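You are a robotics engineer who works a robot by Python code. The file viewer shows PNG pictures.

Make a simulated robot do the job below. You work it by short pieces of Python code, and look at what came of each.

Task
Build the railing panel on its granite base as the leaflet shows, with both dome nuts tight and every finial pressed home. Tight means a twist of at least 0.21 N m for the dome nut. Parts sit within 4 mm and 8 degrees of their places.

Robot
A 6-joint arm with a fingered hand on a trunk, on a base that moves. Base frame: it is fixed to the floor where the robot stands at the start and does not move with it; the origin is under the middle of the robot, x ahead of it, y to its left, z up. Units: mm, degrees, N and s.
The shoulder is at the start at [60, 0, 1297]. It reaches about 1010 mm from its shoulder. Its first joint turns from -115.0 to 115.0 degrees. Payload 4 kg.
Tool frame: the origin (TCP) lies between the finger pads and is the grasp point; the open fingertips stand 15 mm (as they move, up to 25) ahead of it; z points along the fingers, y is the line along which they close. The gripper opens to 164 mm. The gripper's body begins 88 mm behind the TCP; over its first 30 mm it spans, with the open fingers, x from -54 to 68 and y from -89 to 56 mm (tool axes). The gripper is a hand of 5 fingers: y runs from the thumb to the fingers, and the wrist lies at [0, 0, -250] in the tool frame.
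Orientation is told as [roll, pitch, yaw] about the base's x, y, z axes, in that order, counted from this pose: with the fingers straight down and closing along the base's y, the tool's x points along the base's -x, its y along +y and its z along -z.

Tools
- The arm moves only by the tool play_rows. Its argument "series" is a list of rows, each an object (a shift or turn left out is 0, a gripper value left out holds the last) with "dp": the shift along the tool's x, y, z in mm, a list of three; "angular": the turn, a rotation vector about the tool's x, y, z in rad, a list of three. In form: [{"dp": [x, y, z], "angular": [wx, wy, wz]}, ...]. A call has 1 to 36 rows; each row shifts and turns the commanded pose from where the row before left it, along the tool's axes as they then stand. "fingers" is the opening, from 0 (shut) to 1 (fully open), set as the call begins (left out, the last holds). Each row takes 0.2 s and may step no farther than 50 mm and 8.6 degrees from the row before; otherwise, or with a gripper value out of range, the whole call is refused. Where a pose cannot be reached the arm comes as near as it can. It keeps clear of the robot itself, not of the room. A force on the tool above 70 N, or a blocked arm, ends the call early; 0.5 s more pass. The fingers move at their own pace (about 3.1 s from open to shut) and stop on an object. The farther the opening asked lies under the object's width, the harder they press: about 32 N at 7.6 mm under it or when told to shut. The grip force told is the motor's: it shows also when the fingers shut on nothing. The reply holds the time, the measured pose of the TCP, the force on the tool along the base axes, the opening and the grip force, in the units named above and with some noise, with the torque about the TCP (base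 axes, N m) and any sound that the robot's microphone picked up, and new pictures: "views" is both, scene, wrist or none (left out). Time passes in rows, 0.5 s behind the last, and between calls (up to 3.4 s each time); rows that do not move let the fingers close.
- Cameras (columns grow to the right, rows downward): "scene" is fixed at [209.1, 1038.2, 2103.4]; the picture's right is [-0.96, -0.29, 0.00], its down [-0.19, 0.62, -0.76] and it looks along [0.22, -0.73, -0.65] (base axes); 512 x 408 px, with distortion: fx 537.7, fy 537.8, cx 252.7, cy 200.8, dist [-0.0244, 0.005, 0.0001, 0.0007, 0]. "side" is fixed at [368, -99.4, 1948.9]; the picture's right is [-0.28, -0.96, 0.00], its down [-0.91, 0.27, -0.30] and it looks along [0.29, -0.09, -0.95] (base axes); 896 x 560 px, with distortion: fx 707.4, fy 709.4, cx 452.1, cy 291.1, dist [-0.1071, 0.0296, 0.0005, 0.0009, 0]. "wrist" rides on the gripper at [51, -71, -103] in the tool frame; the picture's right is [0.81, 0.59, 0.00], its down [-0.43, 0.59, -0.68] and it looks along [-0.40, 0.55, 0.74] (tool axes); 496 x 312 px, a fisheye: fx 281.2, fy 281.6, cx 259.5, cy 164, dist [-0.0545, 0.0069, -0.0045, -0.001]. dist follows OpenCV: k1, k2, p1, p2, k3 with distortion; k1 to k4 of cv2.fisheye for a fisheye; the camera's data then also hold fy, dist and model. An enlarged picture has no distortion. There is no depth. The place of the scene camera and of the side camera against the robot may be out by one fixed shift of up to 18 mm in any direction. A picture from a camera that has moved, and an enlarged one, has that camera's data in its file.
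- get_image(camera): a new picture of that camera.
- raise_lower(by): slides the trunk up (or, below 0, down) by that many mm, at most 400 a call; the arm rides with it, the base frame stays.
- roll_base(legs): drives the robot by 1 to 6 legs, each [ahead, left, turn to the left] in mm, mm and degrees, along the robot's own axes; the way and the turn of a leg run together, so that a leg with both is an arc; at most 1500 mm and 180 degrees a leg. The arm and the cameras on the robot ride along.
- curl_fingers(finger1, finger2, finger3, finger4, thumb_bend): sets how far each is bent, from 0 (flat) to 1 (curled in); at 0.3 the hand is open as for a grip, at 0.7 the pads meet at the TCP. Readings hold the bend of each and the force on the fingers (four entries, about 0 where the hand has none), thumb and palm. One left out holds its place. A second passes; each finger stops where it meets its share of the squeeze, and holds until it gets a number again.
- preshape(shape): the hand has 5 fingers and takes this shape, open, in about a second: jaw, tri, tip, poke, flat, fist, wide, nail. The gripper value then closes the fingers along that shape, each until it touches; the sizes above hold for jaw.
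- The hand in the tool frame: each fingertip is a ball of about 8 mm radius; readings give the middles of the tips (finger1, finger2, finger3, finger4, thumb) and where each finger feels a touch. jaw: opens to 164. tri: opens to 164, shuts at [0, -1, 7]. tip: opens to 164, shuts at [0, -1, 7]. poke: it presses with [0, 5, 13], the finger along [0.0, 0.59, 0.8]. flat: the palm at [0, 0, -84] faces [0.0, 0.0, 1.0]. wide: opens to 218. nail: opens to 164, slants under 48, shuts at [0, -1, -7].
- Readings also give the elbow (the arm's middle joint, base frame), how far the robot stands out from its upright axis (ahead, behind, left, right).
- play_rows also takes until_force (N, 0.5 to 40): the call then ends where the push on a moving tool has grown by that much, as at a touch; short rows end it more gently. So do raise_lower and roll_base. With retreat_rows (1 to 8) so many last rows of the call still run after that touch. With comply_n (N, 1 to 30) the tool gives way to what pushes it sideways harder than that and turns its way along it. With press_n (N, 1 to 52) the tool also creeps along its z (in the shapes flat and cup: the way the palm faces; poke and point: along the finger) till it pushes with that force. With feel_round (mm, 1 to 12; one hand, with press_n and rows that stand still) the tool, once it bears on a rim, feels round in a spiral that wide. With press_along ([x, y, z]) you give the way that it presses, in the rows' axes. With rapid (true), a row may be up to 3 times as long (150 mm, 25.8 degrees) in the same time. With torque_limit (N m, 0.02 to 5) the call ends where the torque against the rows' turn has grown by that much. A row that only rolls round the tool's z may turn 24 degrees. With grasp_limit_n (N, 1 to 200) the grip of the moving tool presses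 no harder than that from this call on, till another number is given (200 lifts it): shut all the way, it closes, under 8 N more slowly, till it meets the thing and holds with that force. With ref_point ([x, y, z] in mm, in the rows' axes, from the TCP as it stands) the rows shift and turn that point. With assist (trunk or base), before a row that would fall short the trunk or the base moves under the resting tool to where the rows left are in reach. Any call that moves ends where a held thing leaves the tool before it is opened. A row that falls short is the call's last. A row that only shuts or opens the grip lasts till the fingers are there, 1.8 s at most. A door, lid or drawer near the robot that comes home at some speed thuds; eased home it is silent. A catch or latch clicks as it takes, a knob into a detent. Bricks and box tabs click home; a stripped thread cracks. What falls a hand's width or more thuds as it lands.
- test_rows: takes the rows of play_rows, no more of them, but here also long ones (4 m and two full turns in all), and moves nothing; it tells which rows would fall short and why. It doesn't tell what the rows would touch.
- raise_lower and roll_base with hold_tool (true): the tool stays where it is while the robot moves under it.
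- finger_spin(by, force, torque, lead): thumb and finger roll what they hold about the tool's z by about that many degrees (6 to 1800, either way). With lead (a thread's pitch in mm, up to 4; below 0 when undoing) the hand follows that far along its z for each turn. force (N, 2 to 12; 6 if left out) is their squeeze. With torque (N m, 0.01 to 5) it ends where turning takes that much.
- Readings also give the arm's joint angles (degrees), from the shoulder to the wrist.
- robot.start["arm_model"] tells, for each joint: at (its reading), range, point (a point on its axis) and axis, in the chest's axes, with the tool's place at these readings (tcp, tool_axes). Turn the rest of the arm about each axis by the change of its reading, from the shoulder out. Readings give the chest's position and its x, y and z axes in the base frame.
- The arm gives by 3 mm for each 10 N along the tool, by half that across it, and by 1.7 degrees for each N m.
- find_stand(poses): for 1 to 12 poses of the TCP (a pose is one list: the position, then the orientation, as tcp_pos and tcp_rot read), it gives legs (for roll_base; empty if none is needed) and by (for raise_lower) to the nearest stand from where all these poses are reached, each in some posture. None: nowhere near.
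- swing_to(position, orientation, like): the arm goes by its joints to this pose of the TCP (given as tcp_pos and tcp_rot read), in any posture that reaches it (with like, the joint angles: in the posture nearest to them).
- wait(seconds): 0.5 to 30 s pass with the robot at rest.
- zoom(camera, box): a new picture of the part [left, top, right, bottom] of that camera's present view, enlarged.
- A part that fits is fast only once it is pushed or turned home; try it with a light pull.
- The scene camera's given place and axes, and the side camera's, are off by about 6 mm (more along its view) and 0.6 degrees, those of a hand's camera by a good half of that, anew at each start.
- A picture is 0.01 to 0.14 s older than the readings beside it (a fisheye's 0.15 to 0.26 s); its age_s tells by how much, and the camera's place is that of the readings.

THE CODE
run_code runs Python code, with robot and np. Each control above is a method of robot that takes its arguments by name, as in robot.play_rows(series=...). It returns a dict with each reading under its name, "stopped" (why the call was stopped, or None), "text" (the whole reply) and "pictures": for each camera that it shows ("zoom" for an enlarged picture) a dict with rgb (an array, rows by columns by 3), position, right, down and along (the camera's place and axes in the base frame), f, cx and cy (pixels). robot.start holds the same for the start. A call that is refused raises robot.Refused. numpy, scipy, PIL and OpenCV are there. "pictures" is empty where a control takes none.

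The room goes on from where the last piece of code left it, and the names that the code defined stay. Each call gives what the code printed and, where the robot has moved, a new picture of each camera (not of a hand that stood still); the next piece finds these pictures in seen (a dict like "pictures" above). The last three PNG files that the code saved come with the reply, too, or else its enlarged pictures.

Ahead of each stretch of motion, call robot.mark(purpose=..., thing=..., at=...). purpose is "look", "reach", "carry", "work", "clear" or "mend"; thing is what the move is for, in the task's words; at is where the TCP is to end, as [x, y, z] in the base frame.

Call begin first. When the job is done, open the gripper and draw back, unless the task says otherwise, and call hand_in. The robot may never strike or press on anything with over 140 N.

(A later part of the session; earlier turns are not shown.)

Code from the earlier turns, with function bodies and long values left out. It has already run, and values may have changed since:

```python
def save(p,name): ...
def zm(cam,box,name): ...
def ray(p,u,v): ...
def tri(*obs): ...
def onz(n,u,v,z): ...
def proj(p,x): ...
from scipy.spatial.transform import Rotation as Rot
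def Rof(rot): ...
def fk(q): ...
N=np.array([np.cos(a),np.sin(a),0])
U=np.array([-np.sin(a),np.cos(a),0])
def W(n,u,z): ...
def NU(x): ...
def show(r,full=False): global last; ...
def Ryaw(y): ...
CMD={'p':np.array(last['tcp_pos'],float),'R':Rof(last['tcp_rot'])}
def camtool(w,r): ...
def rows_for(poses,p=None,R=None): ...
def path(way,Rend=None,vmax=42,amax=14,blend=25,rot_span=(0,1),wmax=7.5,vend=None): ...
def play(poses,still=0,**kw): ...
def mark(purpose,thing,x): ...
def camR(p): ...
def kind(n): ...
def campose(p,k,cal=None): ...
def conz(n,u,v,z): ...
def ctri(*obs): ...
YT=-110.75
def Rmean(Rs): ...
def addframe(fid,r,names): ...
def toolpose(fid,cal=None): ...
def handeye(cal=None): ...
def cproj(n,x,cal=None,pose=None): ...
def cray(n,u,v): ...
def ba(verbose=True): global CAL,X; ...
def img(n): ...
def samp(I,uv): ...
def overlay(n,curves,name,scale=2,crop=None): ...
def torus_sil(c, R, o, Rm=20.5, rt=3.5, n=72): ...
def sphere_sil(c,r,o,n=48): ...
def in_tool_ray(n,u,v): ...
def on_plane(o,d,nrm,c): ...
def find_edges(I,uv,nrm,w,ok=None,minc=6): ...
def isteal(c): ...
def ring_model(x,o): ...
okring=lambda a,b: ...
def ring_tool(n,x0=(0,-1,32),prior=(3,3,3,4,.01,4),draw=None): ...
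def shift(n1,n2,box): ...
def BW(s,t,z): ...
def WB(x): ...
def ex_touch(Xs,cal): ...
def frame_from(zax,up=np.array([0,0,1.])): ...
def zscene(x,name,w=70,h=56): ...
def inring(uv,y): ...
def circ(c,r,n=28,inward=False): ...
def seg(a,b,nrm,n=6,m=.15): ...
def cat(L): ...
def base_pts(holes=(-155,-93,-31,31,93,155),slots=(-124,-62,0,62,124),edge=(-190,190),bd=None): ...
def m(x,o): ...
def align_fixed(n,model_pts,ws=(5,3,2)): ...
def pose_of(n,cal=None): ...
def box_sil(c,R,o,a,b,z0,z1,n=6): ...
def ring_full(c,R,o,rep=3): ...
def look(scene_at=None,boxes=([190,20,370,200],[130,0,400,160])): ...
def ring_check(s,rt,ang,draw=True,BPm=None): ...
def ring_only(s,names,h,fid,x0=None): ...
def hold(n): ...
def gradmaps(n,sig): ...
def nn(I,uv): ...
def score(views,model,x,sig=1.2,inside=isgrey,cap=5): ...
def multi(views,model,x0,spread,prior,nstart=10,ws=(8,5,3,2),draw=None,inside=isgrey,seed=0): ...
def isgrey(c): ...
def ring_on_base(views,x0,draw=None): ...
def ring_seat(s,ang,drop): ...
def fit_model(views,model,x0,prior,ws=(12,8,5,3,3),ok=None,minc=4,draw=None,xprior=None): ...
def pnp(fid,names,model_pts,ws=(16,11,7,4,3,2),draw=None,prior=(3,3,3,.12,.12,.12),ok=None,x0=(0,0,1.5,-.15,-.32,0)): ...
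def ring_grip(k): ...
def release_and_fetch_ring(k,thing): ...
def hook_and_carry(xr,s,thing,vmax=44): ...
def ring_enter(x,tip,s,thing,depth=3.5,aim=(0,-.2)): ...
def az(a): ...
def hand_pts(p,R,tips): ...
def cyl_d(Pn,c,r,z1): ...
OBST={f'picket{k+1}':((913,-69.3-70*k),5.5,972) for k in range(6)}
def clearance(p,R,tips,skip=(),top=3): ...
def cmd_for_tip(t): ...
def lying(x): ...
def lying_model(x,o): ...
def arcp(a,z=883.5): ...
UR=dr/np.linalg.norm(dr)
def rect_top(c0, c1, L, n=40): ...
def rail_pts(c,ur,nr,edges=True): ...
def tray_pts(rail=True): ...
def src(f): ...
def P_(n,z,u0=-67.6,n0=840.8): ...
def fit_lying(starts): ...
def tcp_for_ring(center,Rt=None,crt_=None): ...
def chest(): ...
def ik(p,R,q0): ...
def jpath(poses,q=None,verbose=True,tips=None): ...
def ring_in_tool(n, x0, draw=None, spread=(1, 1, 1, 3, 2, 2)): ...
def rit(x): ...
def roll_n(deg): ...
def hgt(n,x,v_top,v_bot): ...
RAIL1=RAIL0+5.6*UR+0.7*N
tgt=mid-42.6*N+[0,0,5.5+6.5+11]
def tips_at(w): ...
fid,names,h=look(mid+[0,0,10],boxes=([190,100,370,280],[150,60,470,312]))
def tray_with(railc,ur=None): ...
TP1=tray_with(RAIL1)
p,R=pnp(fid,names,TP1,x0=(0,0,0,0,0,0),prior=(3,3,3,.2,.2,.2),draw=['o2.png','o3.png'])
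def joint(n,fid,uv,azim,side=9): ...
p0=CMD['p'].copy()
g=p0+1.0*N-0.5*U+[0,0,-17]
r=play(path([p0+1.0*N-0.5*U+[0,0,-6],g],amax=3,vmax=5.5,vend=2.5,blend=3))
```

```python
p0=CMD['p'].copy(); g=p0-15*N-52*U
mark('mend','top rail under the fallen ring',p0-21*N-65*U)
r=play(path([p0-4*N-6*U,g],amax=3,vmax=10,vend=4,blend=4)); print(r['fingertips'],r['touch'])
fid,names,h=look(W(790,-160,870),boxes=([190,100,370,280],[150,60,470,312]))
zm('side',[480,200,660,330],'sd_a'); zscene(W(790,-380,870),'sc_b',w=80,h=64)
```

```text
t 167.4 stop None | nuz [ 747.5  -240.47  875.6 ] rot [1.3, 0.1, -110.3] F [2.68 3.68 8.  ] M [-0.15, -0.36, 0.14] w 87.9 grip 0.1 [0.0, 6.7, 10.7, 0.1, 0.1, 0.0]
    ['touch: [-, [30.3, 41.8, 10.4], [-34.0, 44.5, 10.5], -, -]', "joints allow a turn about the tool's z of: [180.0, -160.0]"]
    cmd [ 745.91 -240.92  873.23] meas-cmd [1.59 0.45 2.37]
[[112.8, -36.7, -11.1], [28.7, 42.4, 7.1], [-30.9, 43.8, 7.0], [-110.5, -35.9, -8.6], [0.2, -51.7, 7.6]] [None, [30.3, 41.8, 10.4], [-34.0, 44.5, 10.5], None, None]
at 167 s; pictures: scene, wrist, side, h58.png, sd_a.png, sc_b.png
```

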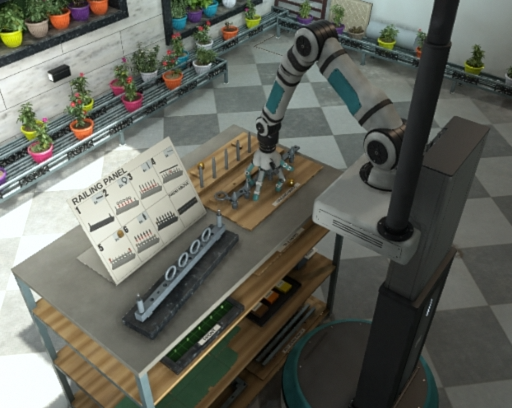

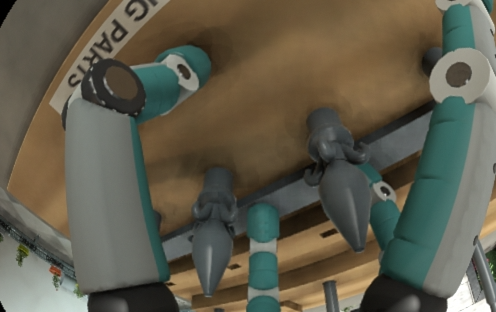

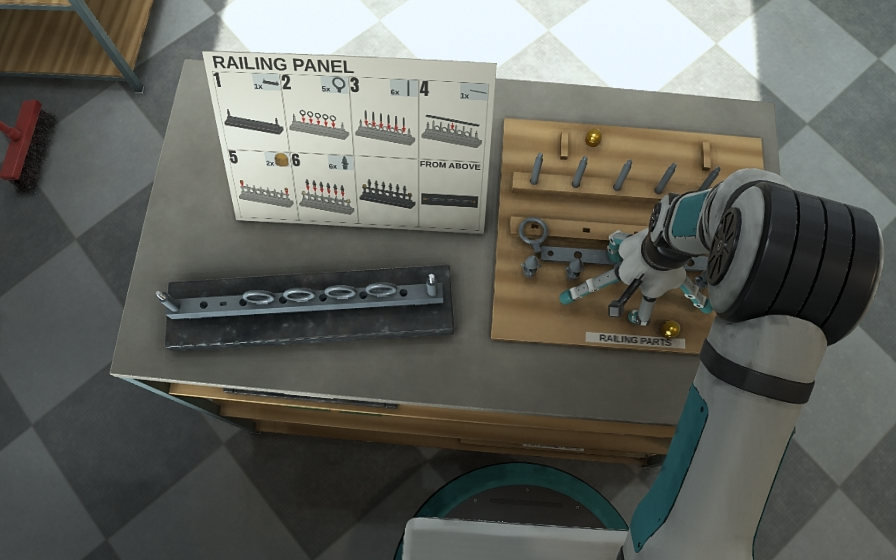

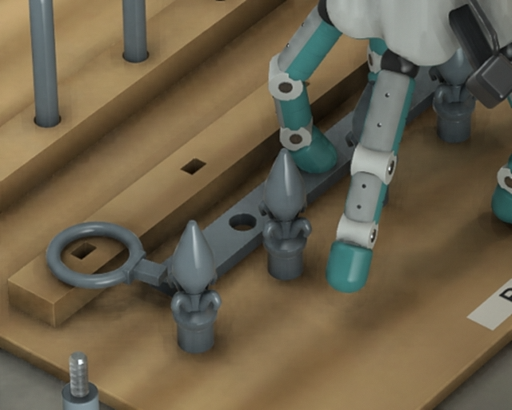

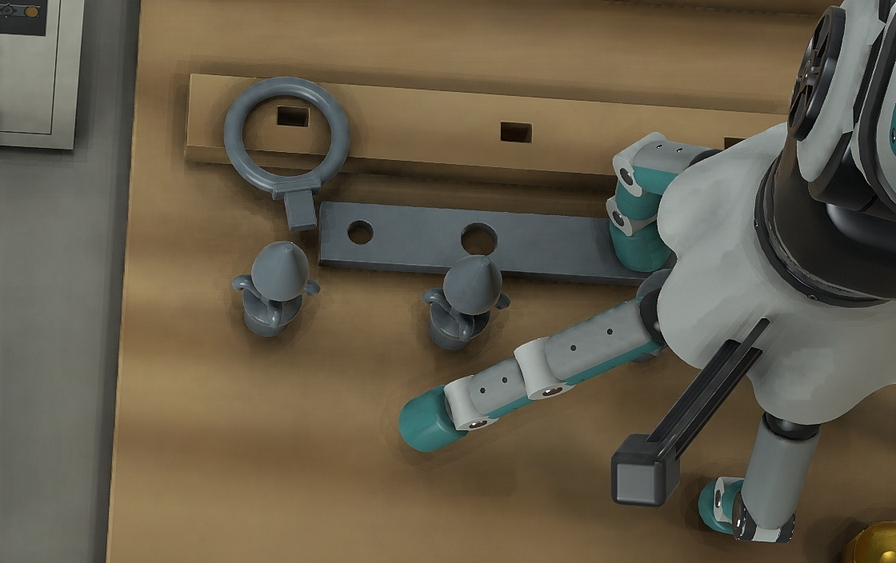

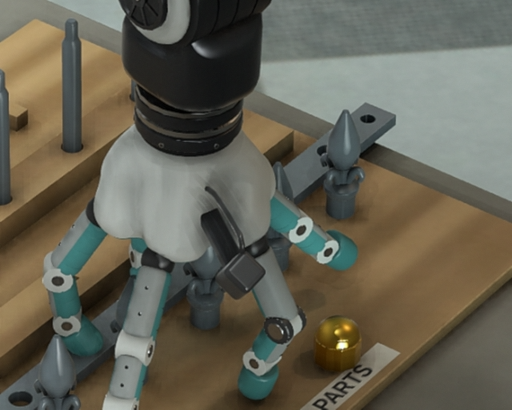

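```python
a=[NU(conz('sd_a',*uv,867.2)) for uv in ((321,202),(319,259),(360,232),(479,240),(610,217),(640,279))]; print(*a,sep='\n')
b=NU(conz('sc_b',368,119,867.2)); print('right end hole',b, 'heading',np.degrees(np.arctan2(a[2][0]-b[0],a[2][1]-b[1])))
print('nut',NU(ctri(('sc_b',338,372),('sd_r',85,600))[0]) if 0 else NU(conz('sc_b',337,355,864)))
```

```text
[802.19 -87.08 867.2 ]
[779.04 -87.12 867.2 ]
[ 791.06 -102.26  867.2 ]
[ 791.06 -147.37  867.2 ]
[ 803.96 -196.85  867.2 ]
[ 779.69 -208.29  867.2 ]
right end hole [ 793.47 -502.23  867.2 ] heading -0.345528373580127
nut [ 673.8  -294.52  864.  ]
at 167 s; pictures: none, as the robot has not moved
```

```python
p0=CMD['p'].copy(); R_=CMD['R'].copy()
Rz=Rot.from_rotvec([0,0,np.radians(-1.2)]).as_matrix(); piv=p0+44*N
g=piv+Rz@(p0-piv)-9.3*N-11.8*U
ps=path([g],Rz@R_,amax=2.5,vmax=5,vend=2.5)
mark('mend','top rail under the fallen ring',g)
ps+=[(g+[0,0,1.5]+0.6*N,Rz@R_),(g+[0,0,6]+1.0*N,Rz@R_),(g+[0,0,15]+1.0*N,Rz@R_)]
r=play(ps); print(r['fingertips'],r['touch'])
zm('side',[480,200,660,330],'sd_a'); zscene(W(790,-380,870),'sc_b',w=80,h=64)
p0=CMD['p'].copy(); tgt=W(842.6,-67.9,893.2)
ps=path([p0+[0,0,80],W(835,-75,970),tgt+[0,0,40],tgt],Ryaw(YT+11),vmax=30,amax=9,vend=4.5,blend=[40,35,15],rot_span=(.3,.85))
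for k,(p_,R_) in enumerate(ps):
    w=max(20,88-53*.2*(k+1)); print(NU(p_).round(0),round(w),clearance(p_,R_,tips_at(w)))
```

```text
t 169.5 stop None | nuz [ 735.67 -252.19  887.5 ] rot [0.3, 0.0, -112.2] F [-0.86  0.85 -0.7 ] M [-0.02, -0.04, 0.02] w 91.1 grip 0.1 [0.1, 0.0, 0.0, 0.0, 0.0, 0.0]
    ["joints allow a turn about the tool's z of: [180.0, -160.0]"]
    cmd [ 737.62 -251.8   888.23] meas-cmd [-1.95 -0.39 -0.73]
Traceback (most recent call last):
  File "code103", line 8, in <module>
    r=play(ps); print(r['fingertips'],r['touch'])
                                      ~^^^^^^^^^
KeyError: 'touch'
at 169 s; pictures: scene, wrist, side
```

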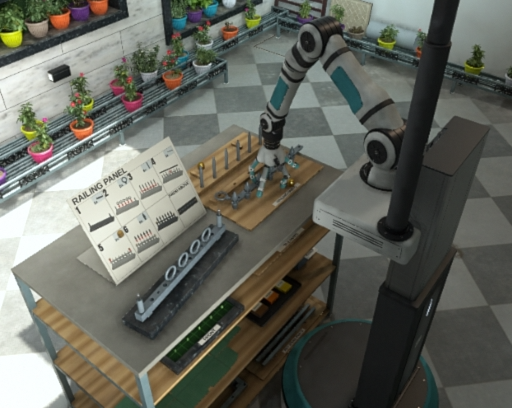

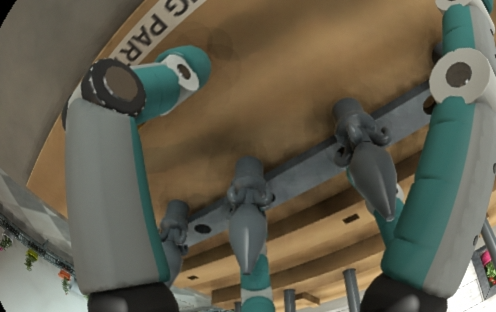

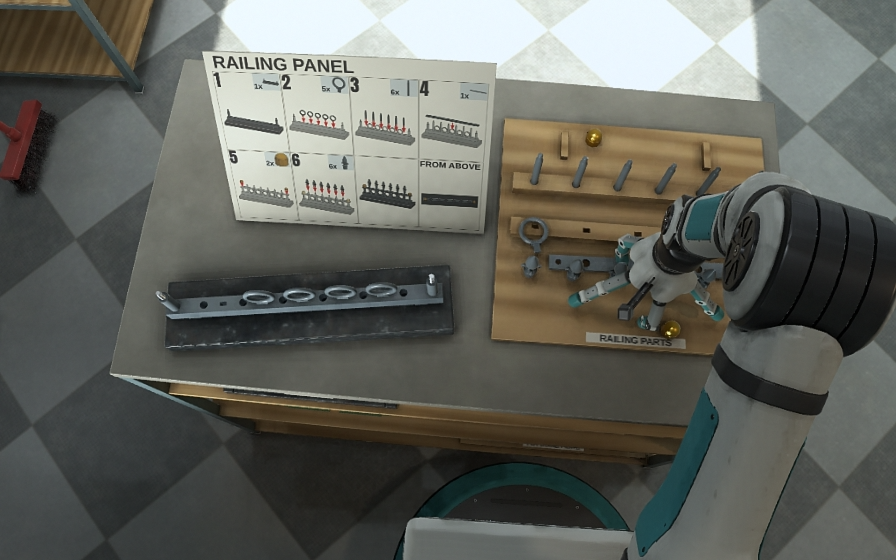

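```python
zm('side',[480,200,660,330],'sd_a'); zscene(W(790,-380,870),'sc_b',w=80,h=64); zscene(W(790,-140,880),'sc_a',w=70,h=56)
p0=CMD['p'].copy(); tgt=W(842.6,-67.9,893.2)
ps=path([p0+[0,0,80],W(835,-75,970),tgt+[0,0,40],tgt],Ryaw(YT+11),vmax=30,amax=9,vend=4.5,blend=[40,35,15],rot_span=(.3,.85))
for k,(p_,R_) in enumerate(ps):
    w=max(20,88-53*.2*(k+1)); print(NU(p_).round(0),round(w),clearance(p_,R_,tips_at(w)))
```

```text
[ 738. -252.  894.] 77 [('finial4', -7.3), ('finial3', -0.4), ('finial5', 25.8)]
[ 738. -252.  910.] 67 [('finial4', -11.4), ('finial3', -1.2), ('finial2', 26.5)]
[ 738. -252.  934.] 56 [('finial4', -14.1), ('finial3', -1.3), ('finial2', 29.8)]
[ 743. -241.  960.] 46 [('finial3', 10.1), ('finial4', 11.2), ('finial2', 39.9)]
[ 757. -217.  969.] 35 [('finial3', 19.1), ('finial4', 36.2), ('finial5', 43.3)]
[ 771. -191.  969.] 24 [('finial3', 18.8), ('finial2', 34.9), ('finial1', 36.4)]
[ 786. -165.  969.] 20 [('finial2', 21.8), ('finial3', 31.8), ('finial4', 35.1)]
[ 800. -138.  969.] 20 [('finial2', 20.6), ('finial4', 38.3), ('finial1', 41.9)]
[ 814. -112.  970.] 20 [('finial2', 32.2), ('finial3', 41.9), ('finial1', 43.3)]
[829. -86. 969.] 20 [('finial1', 38.6), ('picket1', 41.6), ('picket2', 43.0)]
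[839. -72. 953.] 20 [('picket1', 24.3), ('finial1', 30.0), ('leaflet', 34.7)]
[842. -69. 932.] 20 [('picket1', 15.4), ('finial1', 23.2), ('leaflet', 25.3)]
[843. -68. 916.] 20 [('picket1', 14.5), ('finial1', 16.8), ('leaflet', 22.2)]
[843. -68. 904.] 20 [('finial1', 11.9), ('picket1', 14.5), ('leaflet', 21.6)]
[843. -68. 896.] 20 [('finial1', 9.4), ('picket1', 14.5), ('leaflet', 21.8)]
[843. -68. 893.] 20 [('finial1', 9.1), ('picket1', 14.5), ('leaflet', 21.9)]
at 169 s; pictures: sd_a.png, sc_b.png, sc_a.png
```

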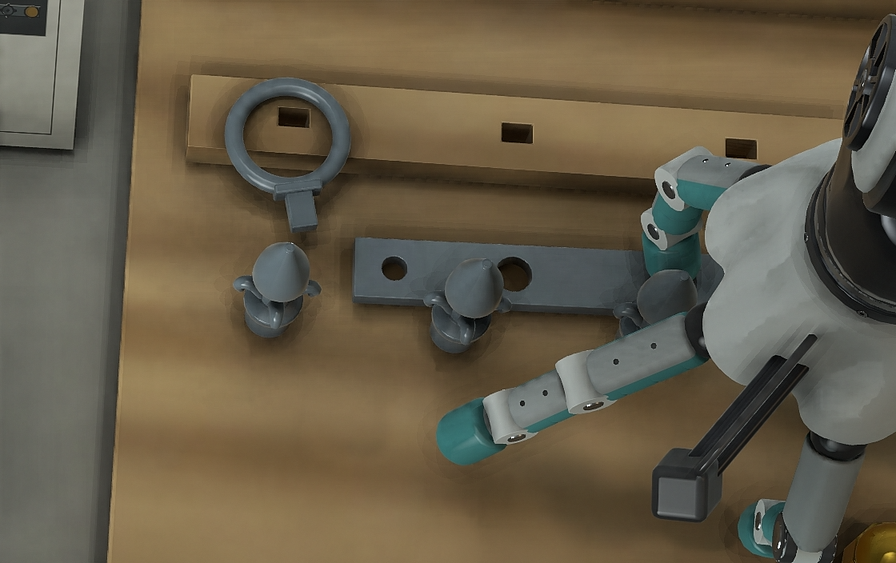

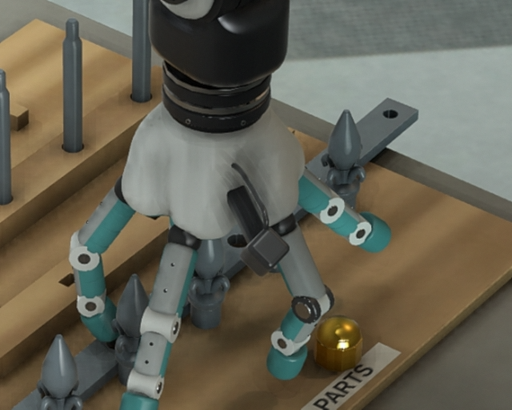

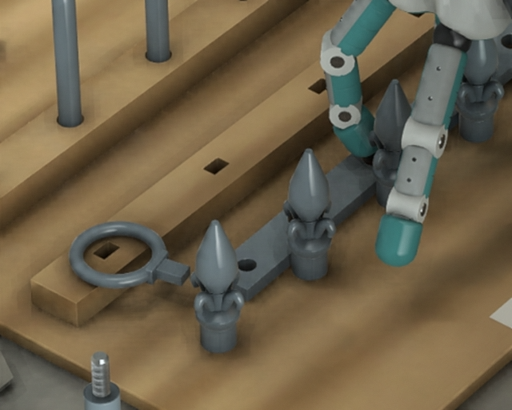

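```python
a=[NU(conz('sd_a',*uv,867.2)) for uv in ((355,238),(353,295),(394,268),(514,274))]; print(*a,sep='\n')
b=NU(conz('sc_b',390,115,867.2)); print('right end hole',b, 'heading',np.degrees(np.arctan2(a[2][0]-b[0],a[2][1]-b[1])))
# finer models of hand and finials
def hand_pts(p,R,tips):
    L=[]
    for i,a in enumerate([-18,54,126,198,270]):
        e=np.array([np.cos(np.radians(a)),np.sin(np.radians(a)),0]); mcp=47*e+[0,0,-92]; tip=np.array(tips[i],float); rr=tip@e
        if rr>95: ch=[mcp,tip]
        elif i==4: ch=[mcp,np.interp(rr,[9,18,52,90],[45,56,76,92])*e+[0,0,np.interp(rr,[9,18,52,90],[-41,-41,-48,-52])],tip+np.interp(rr,[9,18,52,90],[13,12,7,0])*e+[0,0,-21.5],tip]
        else: ch=[mcp,np.interp(rr,[9,18,52,90],[46,49,71,90])*e+[0,0,np.interp(rr,[9,18,52,90],[-39,-39,-45,-48])],tip+np.interp(rr,[9,18,52,90],[17,15,11,3])*e+[0,0,-17],tip]
        for j,(a_,b_) in enumerate(zip(ch[:-1],ch[1:])): L+=[(a_+(b_-a_)*t,(11 if j==0 and len(ch)>2 else 9.5)+(1 if i==4 and j<2 else 0)) for t in np.linspace(0,1,12 if len(ch)>2 else 30)]
        L.append((42*e+[0,0,-108],20))
    L+=[(np.array([51,-71,-103.]),18),(np.array([0,0,-130.]),44),(np.array([0,0,-180.]),48),(np.array([0,0,-240.]),55)]
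    return np.array([p+R@q for q,r_ in L]),np.array([r_ for q,r_ in L])
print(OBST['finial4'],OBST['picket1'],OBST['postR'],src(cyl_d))
for k in range(1,7):
    c,_,z1=OBST.pop(f'finial{k}') if f'finial{k}' in OBST else OBST[f'fin{k}a']
    OBST[f'fin{k}a']=(c,16,897); OBST[f'fin{k}b']=(c,11.5,917); OBST[f'fin{k}c']=(c,7,926); OBST[f'fin{k}d']=(c,3,933)
ps=path([p0+8*N+[0,0,12],p0+10*N+[0,0,80],W(835,-75,970),tgt+[0,0,40],tgt],Ryaw(YT+11),vmax=30,amax=8,vend=4.5,blend=[6,35,35,15],rot_span=(.3,.85))
for k,(p_,R_) in enumerate(ps):
    w=max(20,91-53*.2*max(0,k-3)); print(NU(p_).round(0),round(w),clearance(p_,R_,tips_at(w)))
```

```text
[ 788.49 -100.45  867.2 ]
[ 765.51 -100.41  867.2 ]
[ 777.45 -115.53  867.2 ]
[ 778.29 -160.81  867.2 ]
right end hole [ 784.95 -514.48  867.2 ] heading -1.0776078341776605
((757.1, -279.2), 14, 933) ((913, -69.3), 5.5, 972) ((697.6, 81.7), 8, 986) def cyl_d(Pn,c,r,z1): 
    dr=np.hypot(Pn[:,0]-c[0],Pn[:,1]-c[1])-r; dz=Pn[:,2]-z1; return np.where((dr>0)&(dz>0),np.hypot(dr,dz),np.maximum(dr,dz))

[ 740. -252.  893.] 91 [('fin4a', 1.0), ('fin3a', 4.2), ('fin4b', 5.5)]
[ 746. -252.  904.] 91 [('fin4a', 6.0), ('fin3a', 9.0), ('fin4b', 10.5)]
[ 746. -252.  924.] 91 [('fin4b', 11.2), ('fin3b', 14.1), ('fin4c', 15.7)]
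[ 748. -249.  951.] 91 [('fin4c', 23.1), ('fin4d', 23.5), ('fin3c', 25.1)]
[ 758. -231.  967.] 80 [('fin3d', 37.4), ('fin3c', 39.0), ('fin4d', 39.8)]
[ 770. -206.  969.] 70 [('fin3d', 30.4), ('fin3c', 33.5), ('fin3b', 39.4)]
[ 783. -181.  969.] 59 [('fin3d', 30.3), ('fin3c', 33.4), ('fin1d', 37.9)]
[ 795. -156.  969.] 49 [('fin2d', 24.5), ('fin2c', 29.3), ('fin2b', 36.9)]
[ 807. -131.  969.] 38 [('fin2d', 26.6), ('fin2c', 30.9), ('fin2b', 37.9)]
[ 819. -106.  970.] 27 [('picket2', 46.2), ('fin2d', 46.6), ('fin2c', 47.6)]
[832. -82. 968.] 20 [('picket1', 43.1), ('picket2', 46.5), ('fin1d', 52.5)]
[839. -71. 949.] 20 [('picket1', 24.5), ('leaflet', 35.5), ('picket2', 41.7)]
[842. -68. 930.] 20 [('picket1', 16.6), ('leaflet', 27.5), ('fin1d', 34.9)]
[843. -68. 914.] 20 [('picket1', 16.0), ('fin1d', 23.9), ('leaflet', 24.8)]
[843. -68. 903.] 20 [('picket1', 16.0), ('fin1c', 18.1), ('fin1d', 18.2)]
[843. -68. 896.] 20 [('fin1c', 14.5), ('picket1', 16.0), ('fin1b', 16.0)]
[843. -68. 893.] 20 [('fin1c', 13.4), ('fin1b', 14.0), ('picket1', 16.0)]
at 169 s; pictures: none, as the robot has not moved
```

```python
RAILC=W((777.45+784.95)/2,-315.0,867.2); URC=W(777.45,-115.53,0)-W(784.95,-514.48,0); URC/=np.linalg.norm(URC)
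ps=path([p0+21*N+[0,0,20],p0+24*N+[0,0,80],W(835,-75,970),tgt+[0,0,40],tgt],Ryaw(YT+11),vmax=30,amax=10,vend=4.5,blend=[10,30,35,15],rot_span=(.3,.85))
mn=99
for k,(p_,R_) in enumerate(ps):
    w=max(20,91-53*.2*(k+1.5)); c=clearance(p_,R_,tips_at(w)); mn=min(mn,c[0][1]); print(NU(p_).round(0),round(w),c)
if mn>1:
    mark('mend','fallen ring',tgt)
    r=play(ps,fingers=0.12); print(r['fingertips'])
    TP=tray_with(RAILC,URC)
    fid,names,h=look(W(830,-70,880),boxes=([170,30,350,210],[130,0,400,160]))
    p,R=pnp(fid,names,TP,x0=(0,0,0,0,0,0),prior=(3,3,3,.2,.2,.2)); print('tool',NU(p))
    align_fixed(h,TP)
    x,top=fit_lying(([823.9,-71.8,878.7,11,0,0],))
```

```text
[ 743. -252.  893.] 75 [('fin4a', -3.7), ('fin4b', 0.8), ('fin3a', 2.6)]
[ 754. -252.  905.] 64 [('fin4a', 4.0), ('fin4b', 8.5), ('fin3a', 10.5)]
[ 760. -252.  930.] 54 [('fin4b', 11.2), ('fin4c', 14.5), ('fin3b', 18.3)]
[ 763. -247.  959.] 43 [('fin4d', 26.1), ('fin4c', 27.3), ('fin3d', 29.1)]
[ 774. -222.  969.] 33 [('fin3d', 21.9), ('fin3c', 27.4), ('fin3b', 35.7)]
[ 785. -195.  969.] 22 [('fin3d', 22.7), ('fin3c', 28.0), ('fin3b', 36.0)]
[ 796. -168.  969.] 20 [('fin2d', 34.9), ('fin4d', 37.0), ('fin2c', 37.3)]
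[ 808. -141.  969.] 20 [('fin2d', 32.3), ('fin2c', 35.2), ('fin2b', 40.8)]
[ 819. -113.  970.] 20 [('fin2d', 45.9), ('fin2c', 46.9), ('picket2', 47.6)]
[830. -86. 969.] 20 [('picket1', 44.1), ('picket2', 46.0), ('fin1d', 53.1)]
[839. -72. 952.] 20 [('picket1', 27.1), ('leaflet', 37.4), ('picket2', 42.5)]
[842. -69. 932.] 20 [('picket1', 16.9), ('leaflet', 28.1), ('fin1d', 36.6)]
[843. -68. 916.] 20 [('picket1', 16.0), ('fin1d', 24.7), ('leaflet', 24.9)]
[843. -68. 904.] 20 [('picket1', 16.0), ('fin1d', 18.4), ('fin1c', 18.5)]
[843. -68. 896.] 20 [('fin1c', 14.5), ('picket1', 16.0), ('fin1b', 16.2)]
[843. -68. 893.] 20 [('fin1c', 13.4), ('fin1b', 14.0), ('picket1', 16.0)]
at 169 s; pictures: none, as the robot has not moved
```

```python
mark('mend','fallen ring',tgt)
r=play([(p0+7*N+[0,0,3],CMD['R']),(p0+17*N+[0,0,14],CMD['R']),(p0+22*N+[0,0,32],CMD['R'])])
ps=path([p0+24*N+[0,0,80],W(835,-75,970),tgt+[0,0,40],tgt],Ryaw(YT+11),vmax=30,amax=14,vend=4.5,blend=[30,35,15],rot_span=(.25,.85))
mn=99
for k,(p_,R_) in enumerate(ps):
    w=max(20,91-53*.2*(k+2.2)); c=clearance(p_,R_,tips_at(w)); mn=min(mn,c[0][1])
print(mn)
if mn>1:
    r=play(ps,fingers=0.12); print(r['fingertips'])
    TP=tray_with(RAILC,URC)
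    fid,names,h=look(W(830,-70,880),boxes=([170,30,350,210],[130,0,400,160]))
    p,R=pnp(fid,names,TP,x0=(0,0,0,0,0,0),prior=(3,3,3,.2,.2,.2)); print('tool',NU(p))
    align_fixed(h,TP)
    x,top=fit_lying(([823.9,-71.8,878.7,11,0,0],))
```

```text
t 170.6 stop None | nuz [ 757.29 -254.    917.4 ] rot [0.3, 0.0, -112.2] F [ 0.52 -0.23  1.  ] M [0.01, 0.02, 0.03] w 88.9 grip 0.1 [0.1, 0.0, 0.1, 0.0, 0.1, 0.0]
    ["joints allow a turn about the tool's z of: [180.0, -160.0]"]
    cmd [ 759.62 -251.8   920.23] meas-cmd [-2.33 -2.19 -2.83]
13.4
t 174.0 stop None | nuz [839.96 -68.66 892.3 ] rot [0.4, -0.3, -100.0] F [0.61 0.66 0.5 ] M [0.01, 0.0, 0.01] w 20.2 grip 0.0 [0.0, 0.1, 0.1, 0.1, 0.0, 0.0]
    ["joints allow a turn about the tool's z of: [170.0, -170.0]"]
    cmd [842.6 -67.9 893.2] meas-cmd [-2.64 -0.76 -0.9 ]
[[111.4, -35.6, -9.7], [10.5, 13.6, 7.2], [-10.2, 14.0, 6.1], [-110.5, -35.9, -8.6], [0.6, -17.9, 6.3]]
f59 pnp d [-0.02  0.07 -0.89] [-0.05 -0.16  0.05] [18, 57] 0.43 [0.1  0.1  0.16]
tool [839.55 -67.8  892.25]
h59 shift [-0.36  0.67] [115] 0.46
[823.36 -72.14 878.56  11.58  -0.3    0.2 ] [150, 189] 0.33 [np.float64(1.26), np.float64(1.25)]
[823.35 -72.14 878.57  11.59  -0.27   0.18] {'n': [155, 194], 'med': 0.35, 'sd': array([0.05, 0.05, 0.09, 0.12, 0.14, 0.25])}
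top tube [843.43 -68.02 878.49] in tool [-0.88  3.64 13.8 ]
at 174 s; pictures: scene, wrist, side, h59.png, o2.png, o3.png
```

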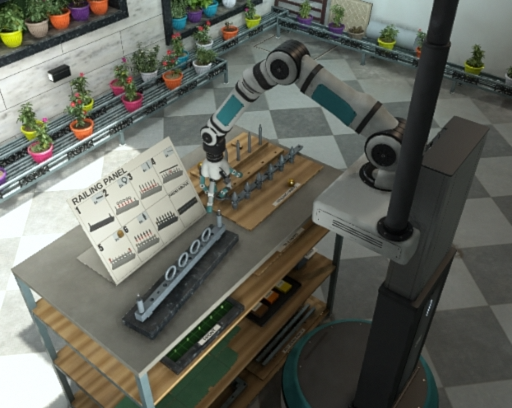

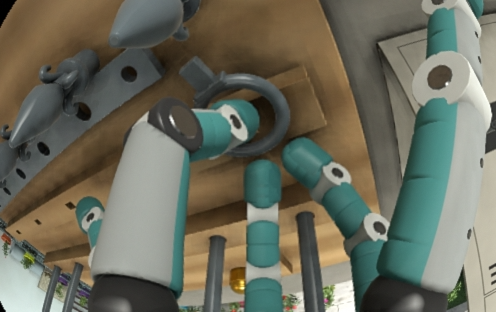

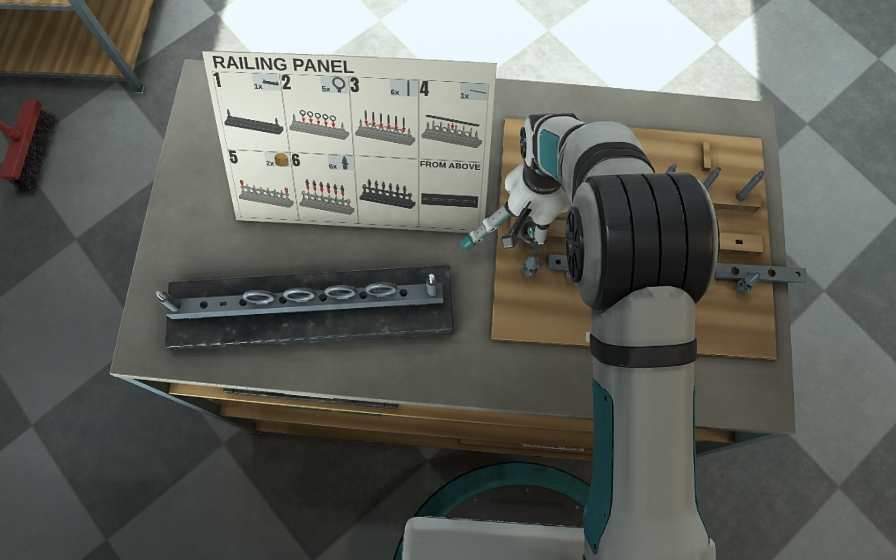

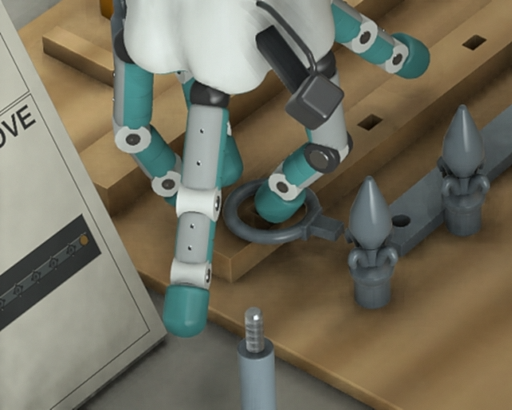

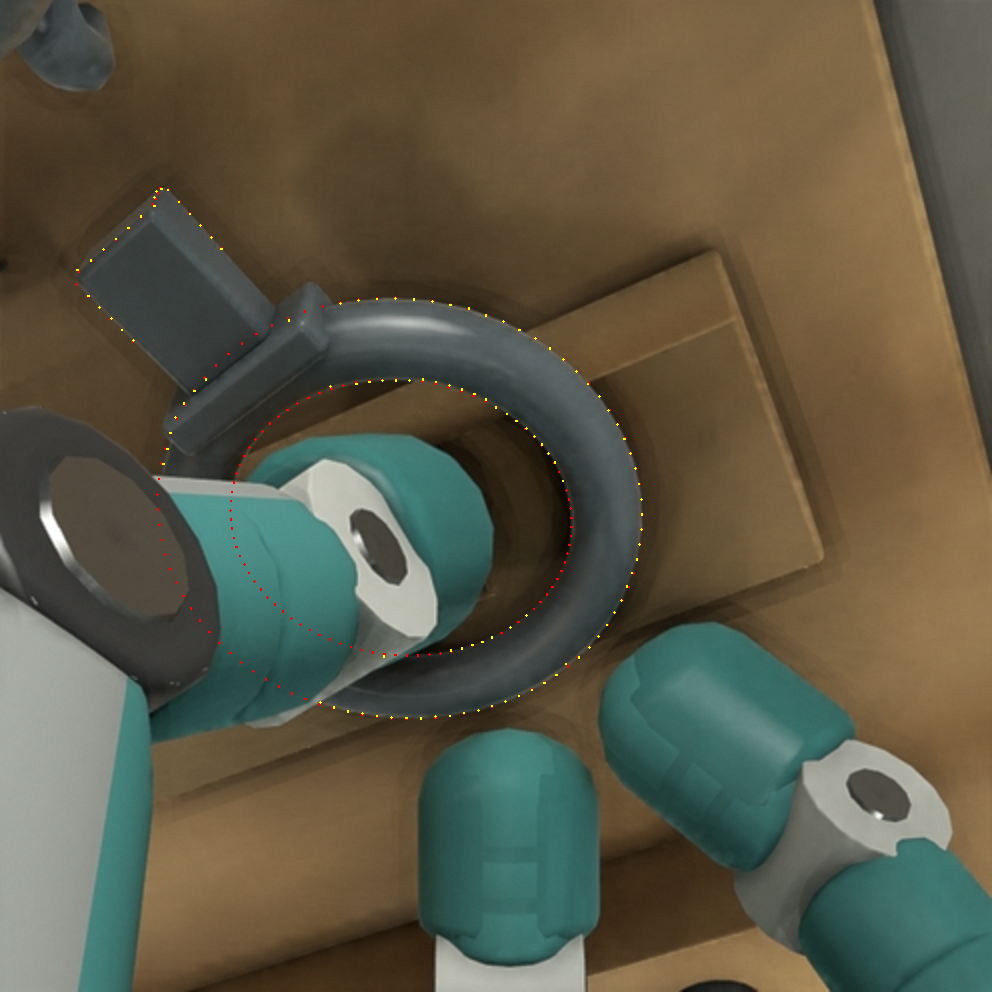

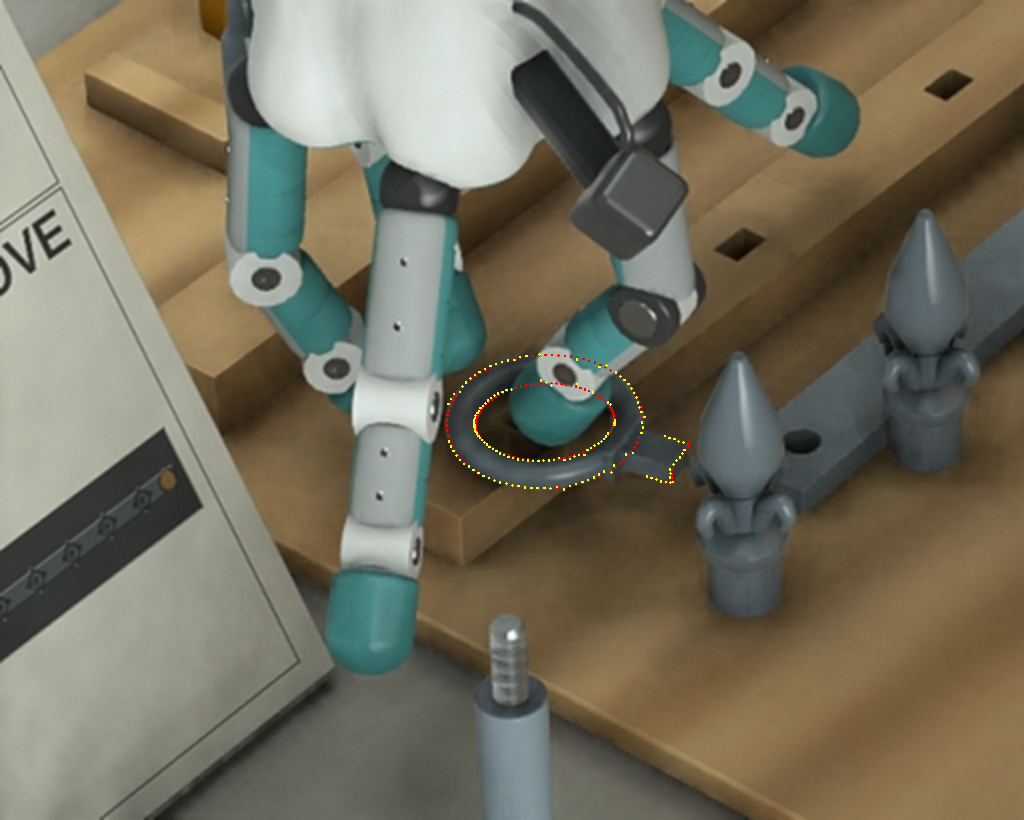

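```python
mark('mend','fallen ring',P_(841.5,893))
r=play([(P_(n,z,u0=-68.6,n0=842.6),CMD['R']) for n,z in ((840.3,892.6),(838,892.3),(836.3,892.3),(835.6,892.3),(836.8,892.6),(839.3,893),(841.5,893))],still=1)
print(r['fingertips'])
fid,names,h=look(W(830,-70,880),boxes=([170,30,350,210],[130,0,400,160]))
p,R=pnp(fid,names,TP,x0=(0,0,0,0,0,0),prior=(3,3,3,.2,.2,.2)); print('tool',NU(p))
align_fixed(h,TP)
x,top=fit_lying(([818,-72.5,879.5,11,27,0],[821,-72,878.7,11,0,0],[815,-73,877.5,11,23,0]))
```

```text
t 175.9 stop None | nuz [840.44 -70.5  891.1 ] rot [0.4, -0.2, -100.0] F [-0.74 -0.6  -0.3 ] M [0.01, 0.01, 0.02] w 20.3 grip 0.0 [0.0, 0.0, 0.0, 0.0, 0.0, 0.0]
    ["joints allow a turn about the tool's z of: [170.0, -170.0]"]
    cmd [841.5  -68.79 893.  ] meas-cmd [-1.06 -1.71 -1.9 ]
[[112.7, -36.3, -9.4], [10.5, 13.6, 7.2], [-10.5, 13.9, 7.1], [-109.5, -34.6, -7.9], [0.6, -17.9, 6.3]]
f60 pnp d [-0.67  0.54  0.04] [-0.03 -0.14  0.07] [17, 59] 0.39 [0.11 0.09 0.16]
tool [839.   -68.18 891.87]
h60 shift [-0.43  0.67] [120] 0.46
[821.67 -72.   877.59   4.22  17.35  -0.31] [63, 94] 0.54 [np.float64(0.54), np.float64(0.54)]
[822.27 -72.01 878.58  11.55  -0.3    0.09] [142, 196] 0.4 [np.float64(1.23), np.float64(1.23)]
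[817.35 -70.72 880.02  15.55  15.74   5.19] [62, 105] 0.59 [np.float64(0.51), np.float64(0.46)]
[822.27 -72.01 878.59  11.54  -0.29   0.07] {'n': [142, 199], 'med': 0.4, 'sd': array([0.05, 0.05, 0.1 , 0.13, 0.15, 0.28])}
top tube [842.36 -67.91 878.49] in tool [-0.29  3.24 13.41]
at 176 s; pictures: scene, wrist, side, h60.png, o2.png, o3.png
```

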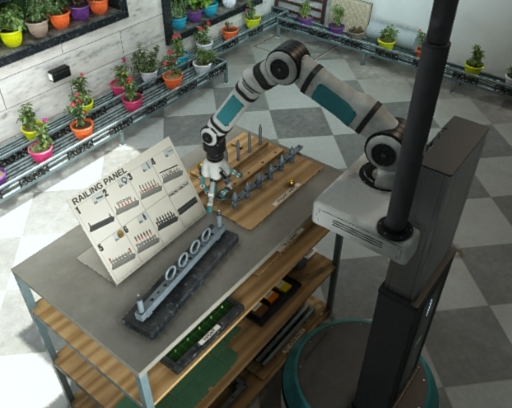

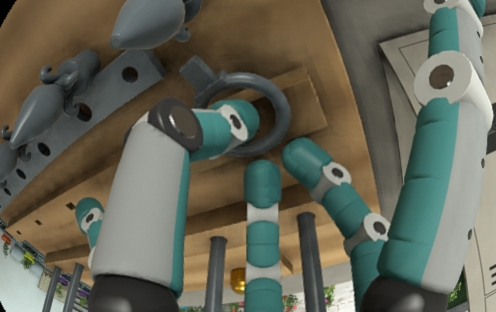

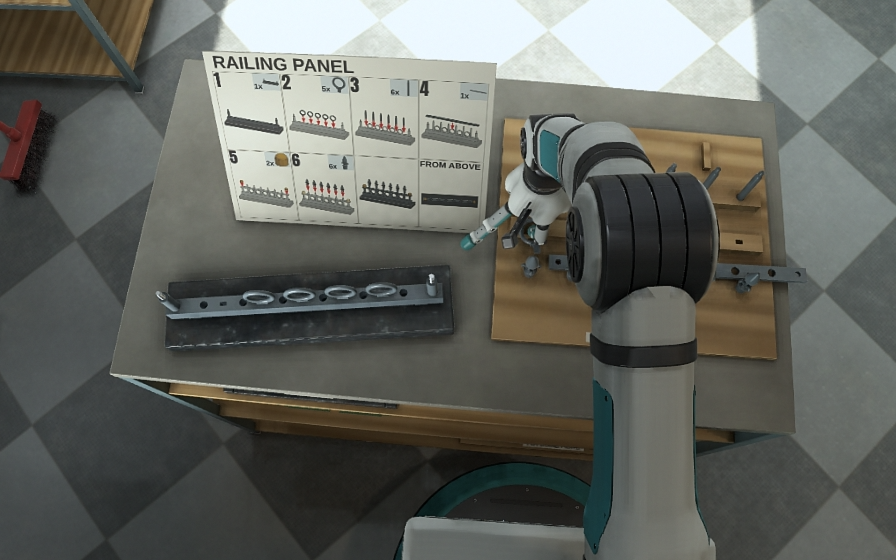

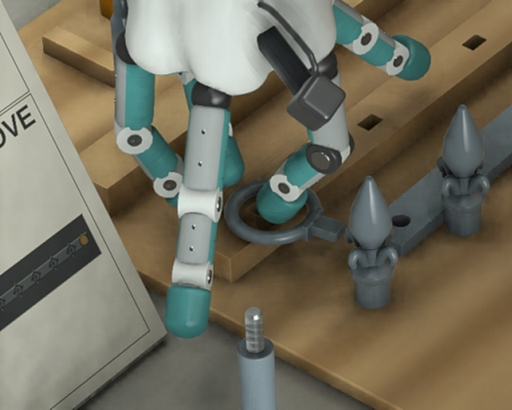

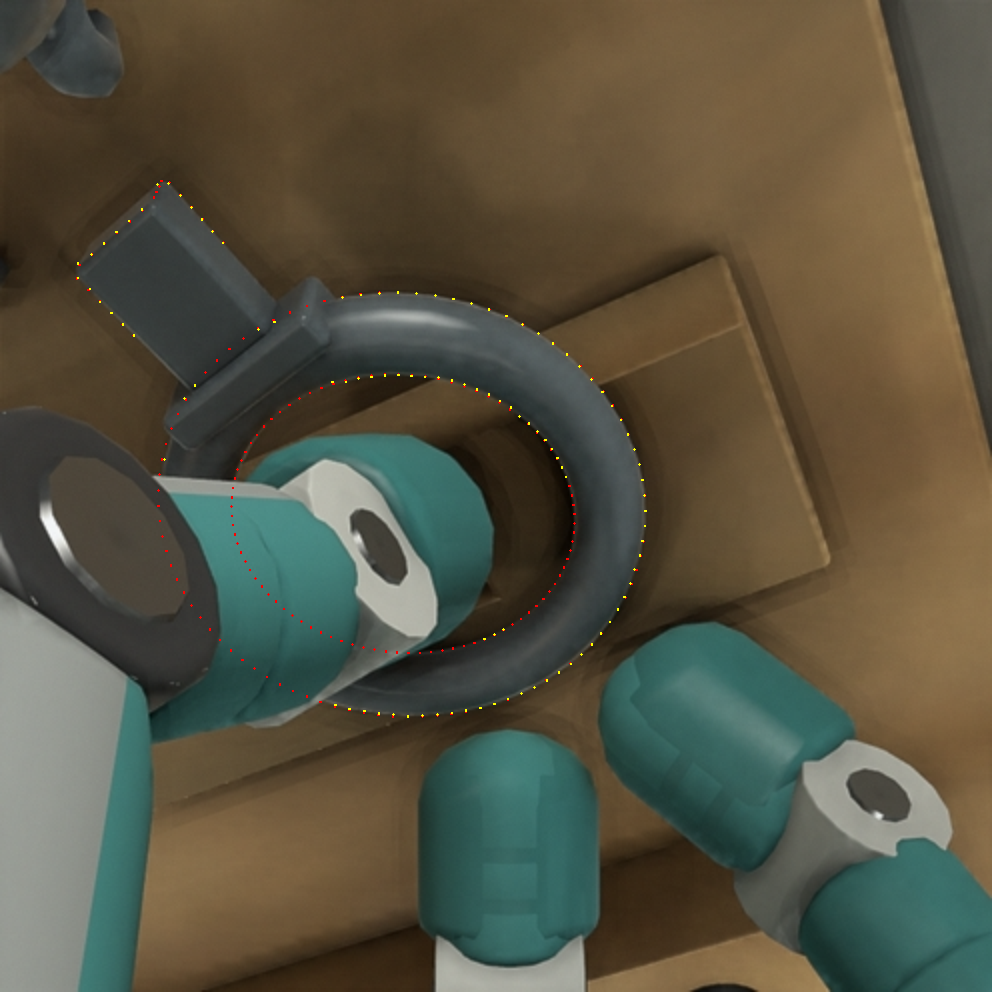

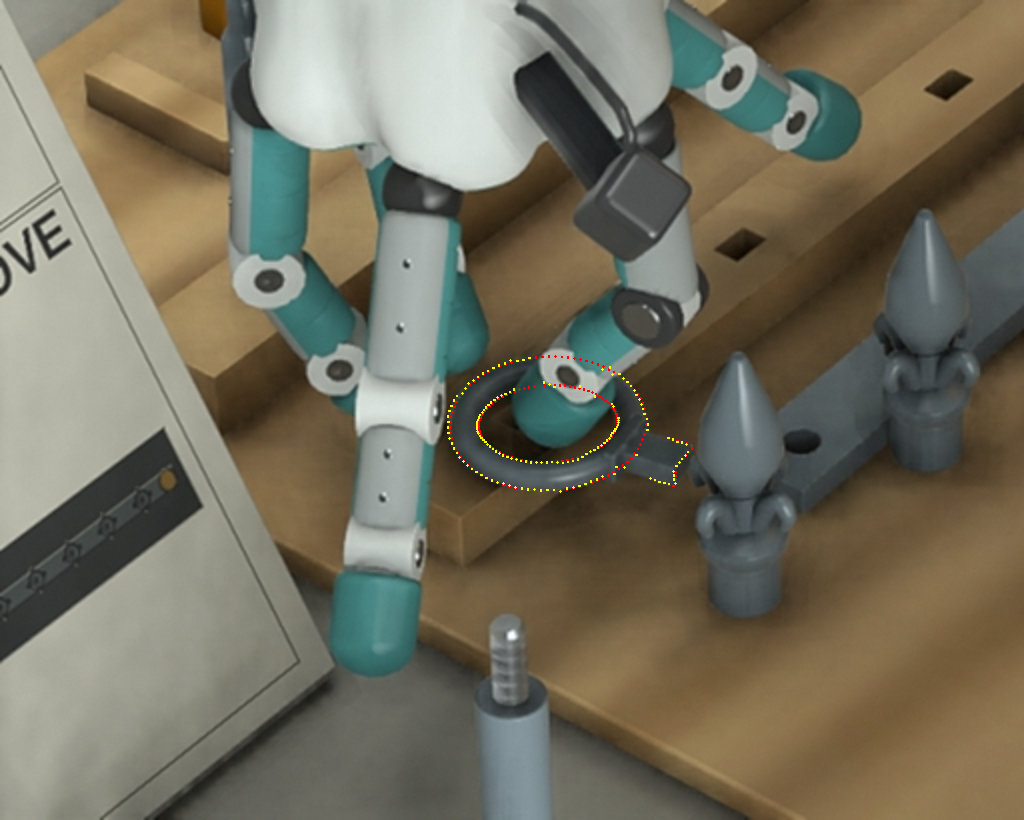

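```python
r=play([(P_(n,z,u0=-68.6,n0=842.6),CMD['R']) for n,z in ((838.8,892.5),(835.8,892.2),(833.9,892.2),(833.1,892.2),(835,892.6),(838,893),(840.5,893))],still=1)
print(r['fingertips'])
fid,names,h=look(W(830,-70,880),boxes=([170,30,350,210],[130,0,400,160]))
p,R=pnp(fid,names,TP,x0=(0,0,0,0,0,0),prior=(3,3,3,.2,.2,.2)); print('tool',NU(p))
align_fixed(h,TP)
x,top=fit_lying(([818,-72.5,879.5,11,27,0],[820,-72,878.7,11,0,0],[815,-73,877.5,11,23,0]))
```

```text
t 177.8 stop None | nuz [839.39 -67.7  892.5 ] rot [0.4, -0.3, -100.0] F [-0.01 -0.54 -0.3 ] M [0.0, -0.02, -0.01] w 20.2 grip 0.1 [0.1, 0.0, 0.0, 0.0, 0.3, 0.0]
    ["joints allow a turn about the tool's z of: [170.0, -170.0]"]
    cmd [840.5  -68.97 893.  ] meas-cmd [-1.11  1.27 -0.5 ]
[[112.7, -36.3, -9.4], [10.5, 13.6, 7.2], [-10.5, 13.9, 7.1], [-109.5, -34.6, -7.9], [0.6, -17.9, 6.3]]
f61 pnp d [ 0.38 -0.56 -0.4 ] [-0.06 -0.19  0.11] [19, 59] 0.39 [0.11 0.09 0.16]
tool [839.16 -67.96 893.24]
h61 shift [-0.4  0.7] [117] 0.48
[815.52 -71.97 877.44  14.09  23.35   0.09] [85, 208] 0.37 [np.float64(1.12), np.float64(1.12)]
[816.69 -72.98 876.46  13.59  14.07   2.23] [86, 168] 0.53 [np.float64(0.9), np.float64(0.8)]
[815.28 -72.01 877.01  13.85  21.5    0.78] [97, 206] 0.38 [np.float64(1.12), np.float64(1.12)]
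[815.54 -72.   877.4   14.06  23.27   0.14] {'n': [84, 220], 'med': 0.37, 'sd': array([0.08, 0.07, 0.13, 0.19, 0.35, 0.34])}
top tube [833.81 -67.02 885.26] in tool [ 1.96 -5.16  7.92]
at 178 s; pictures: scene, wrist, side, h61.png, o2.png, o3.png
```

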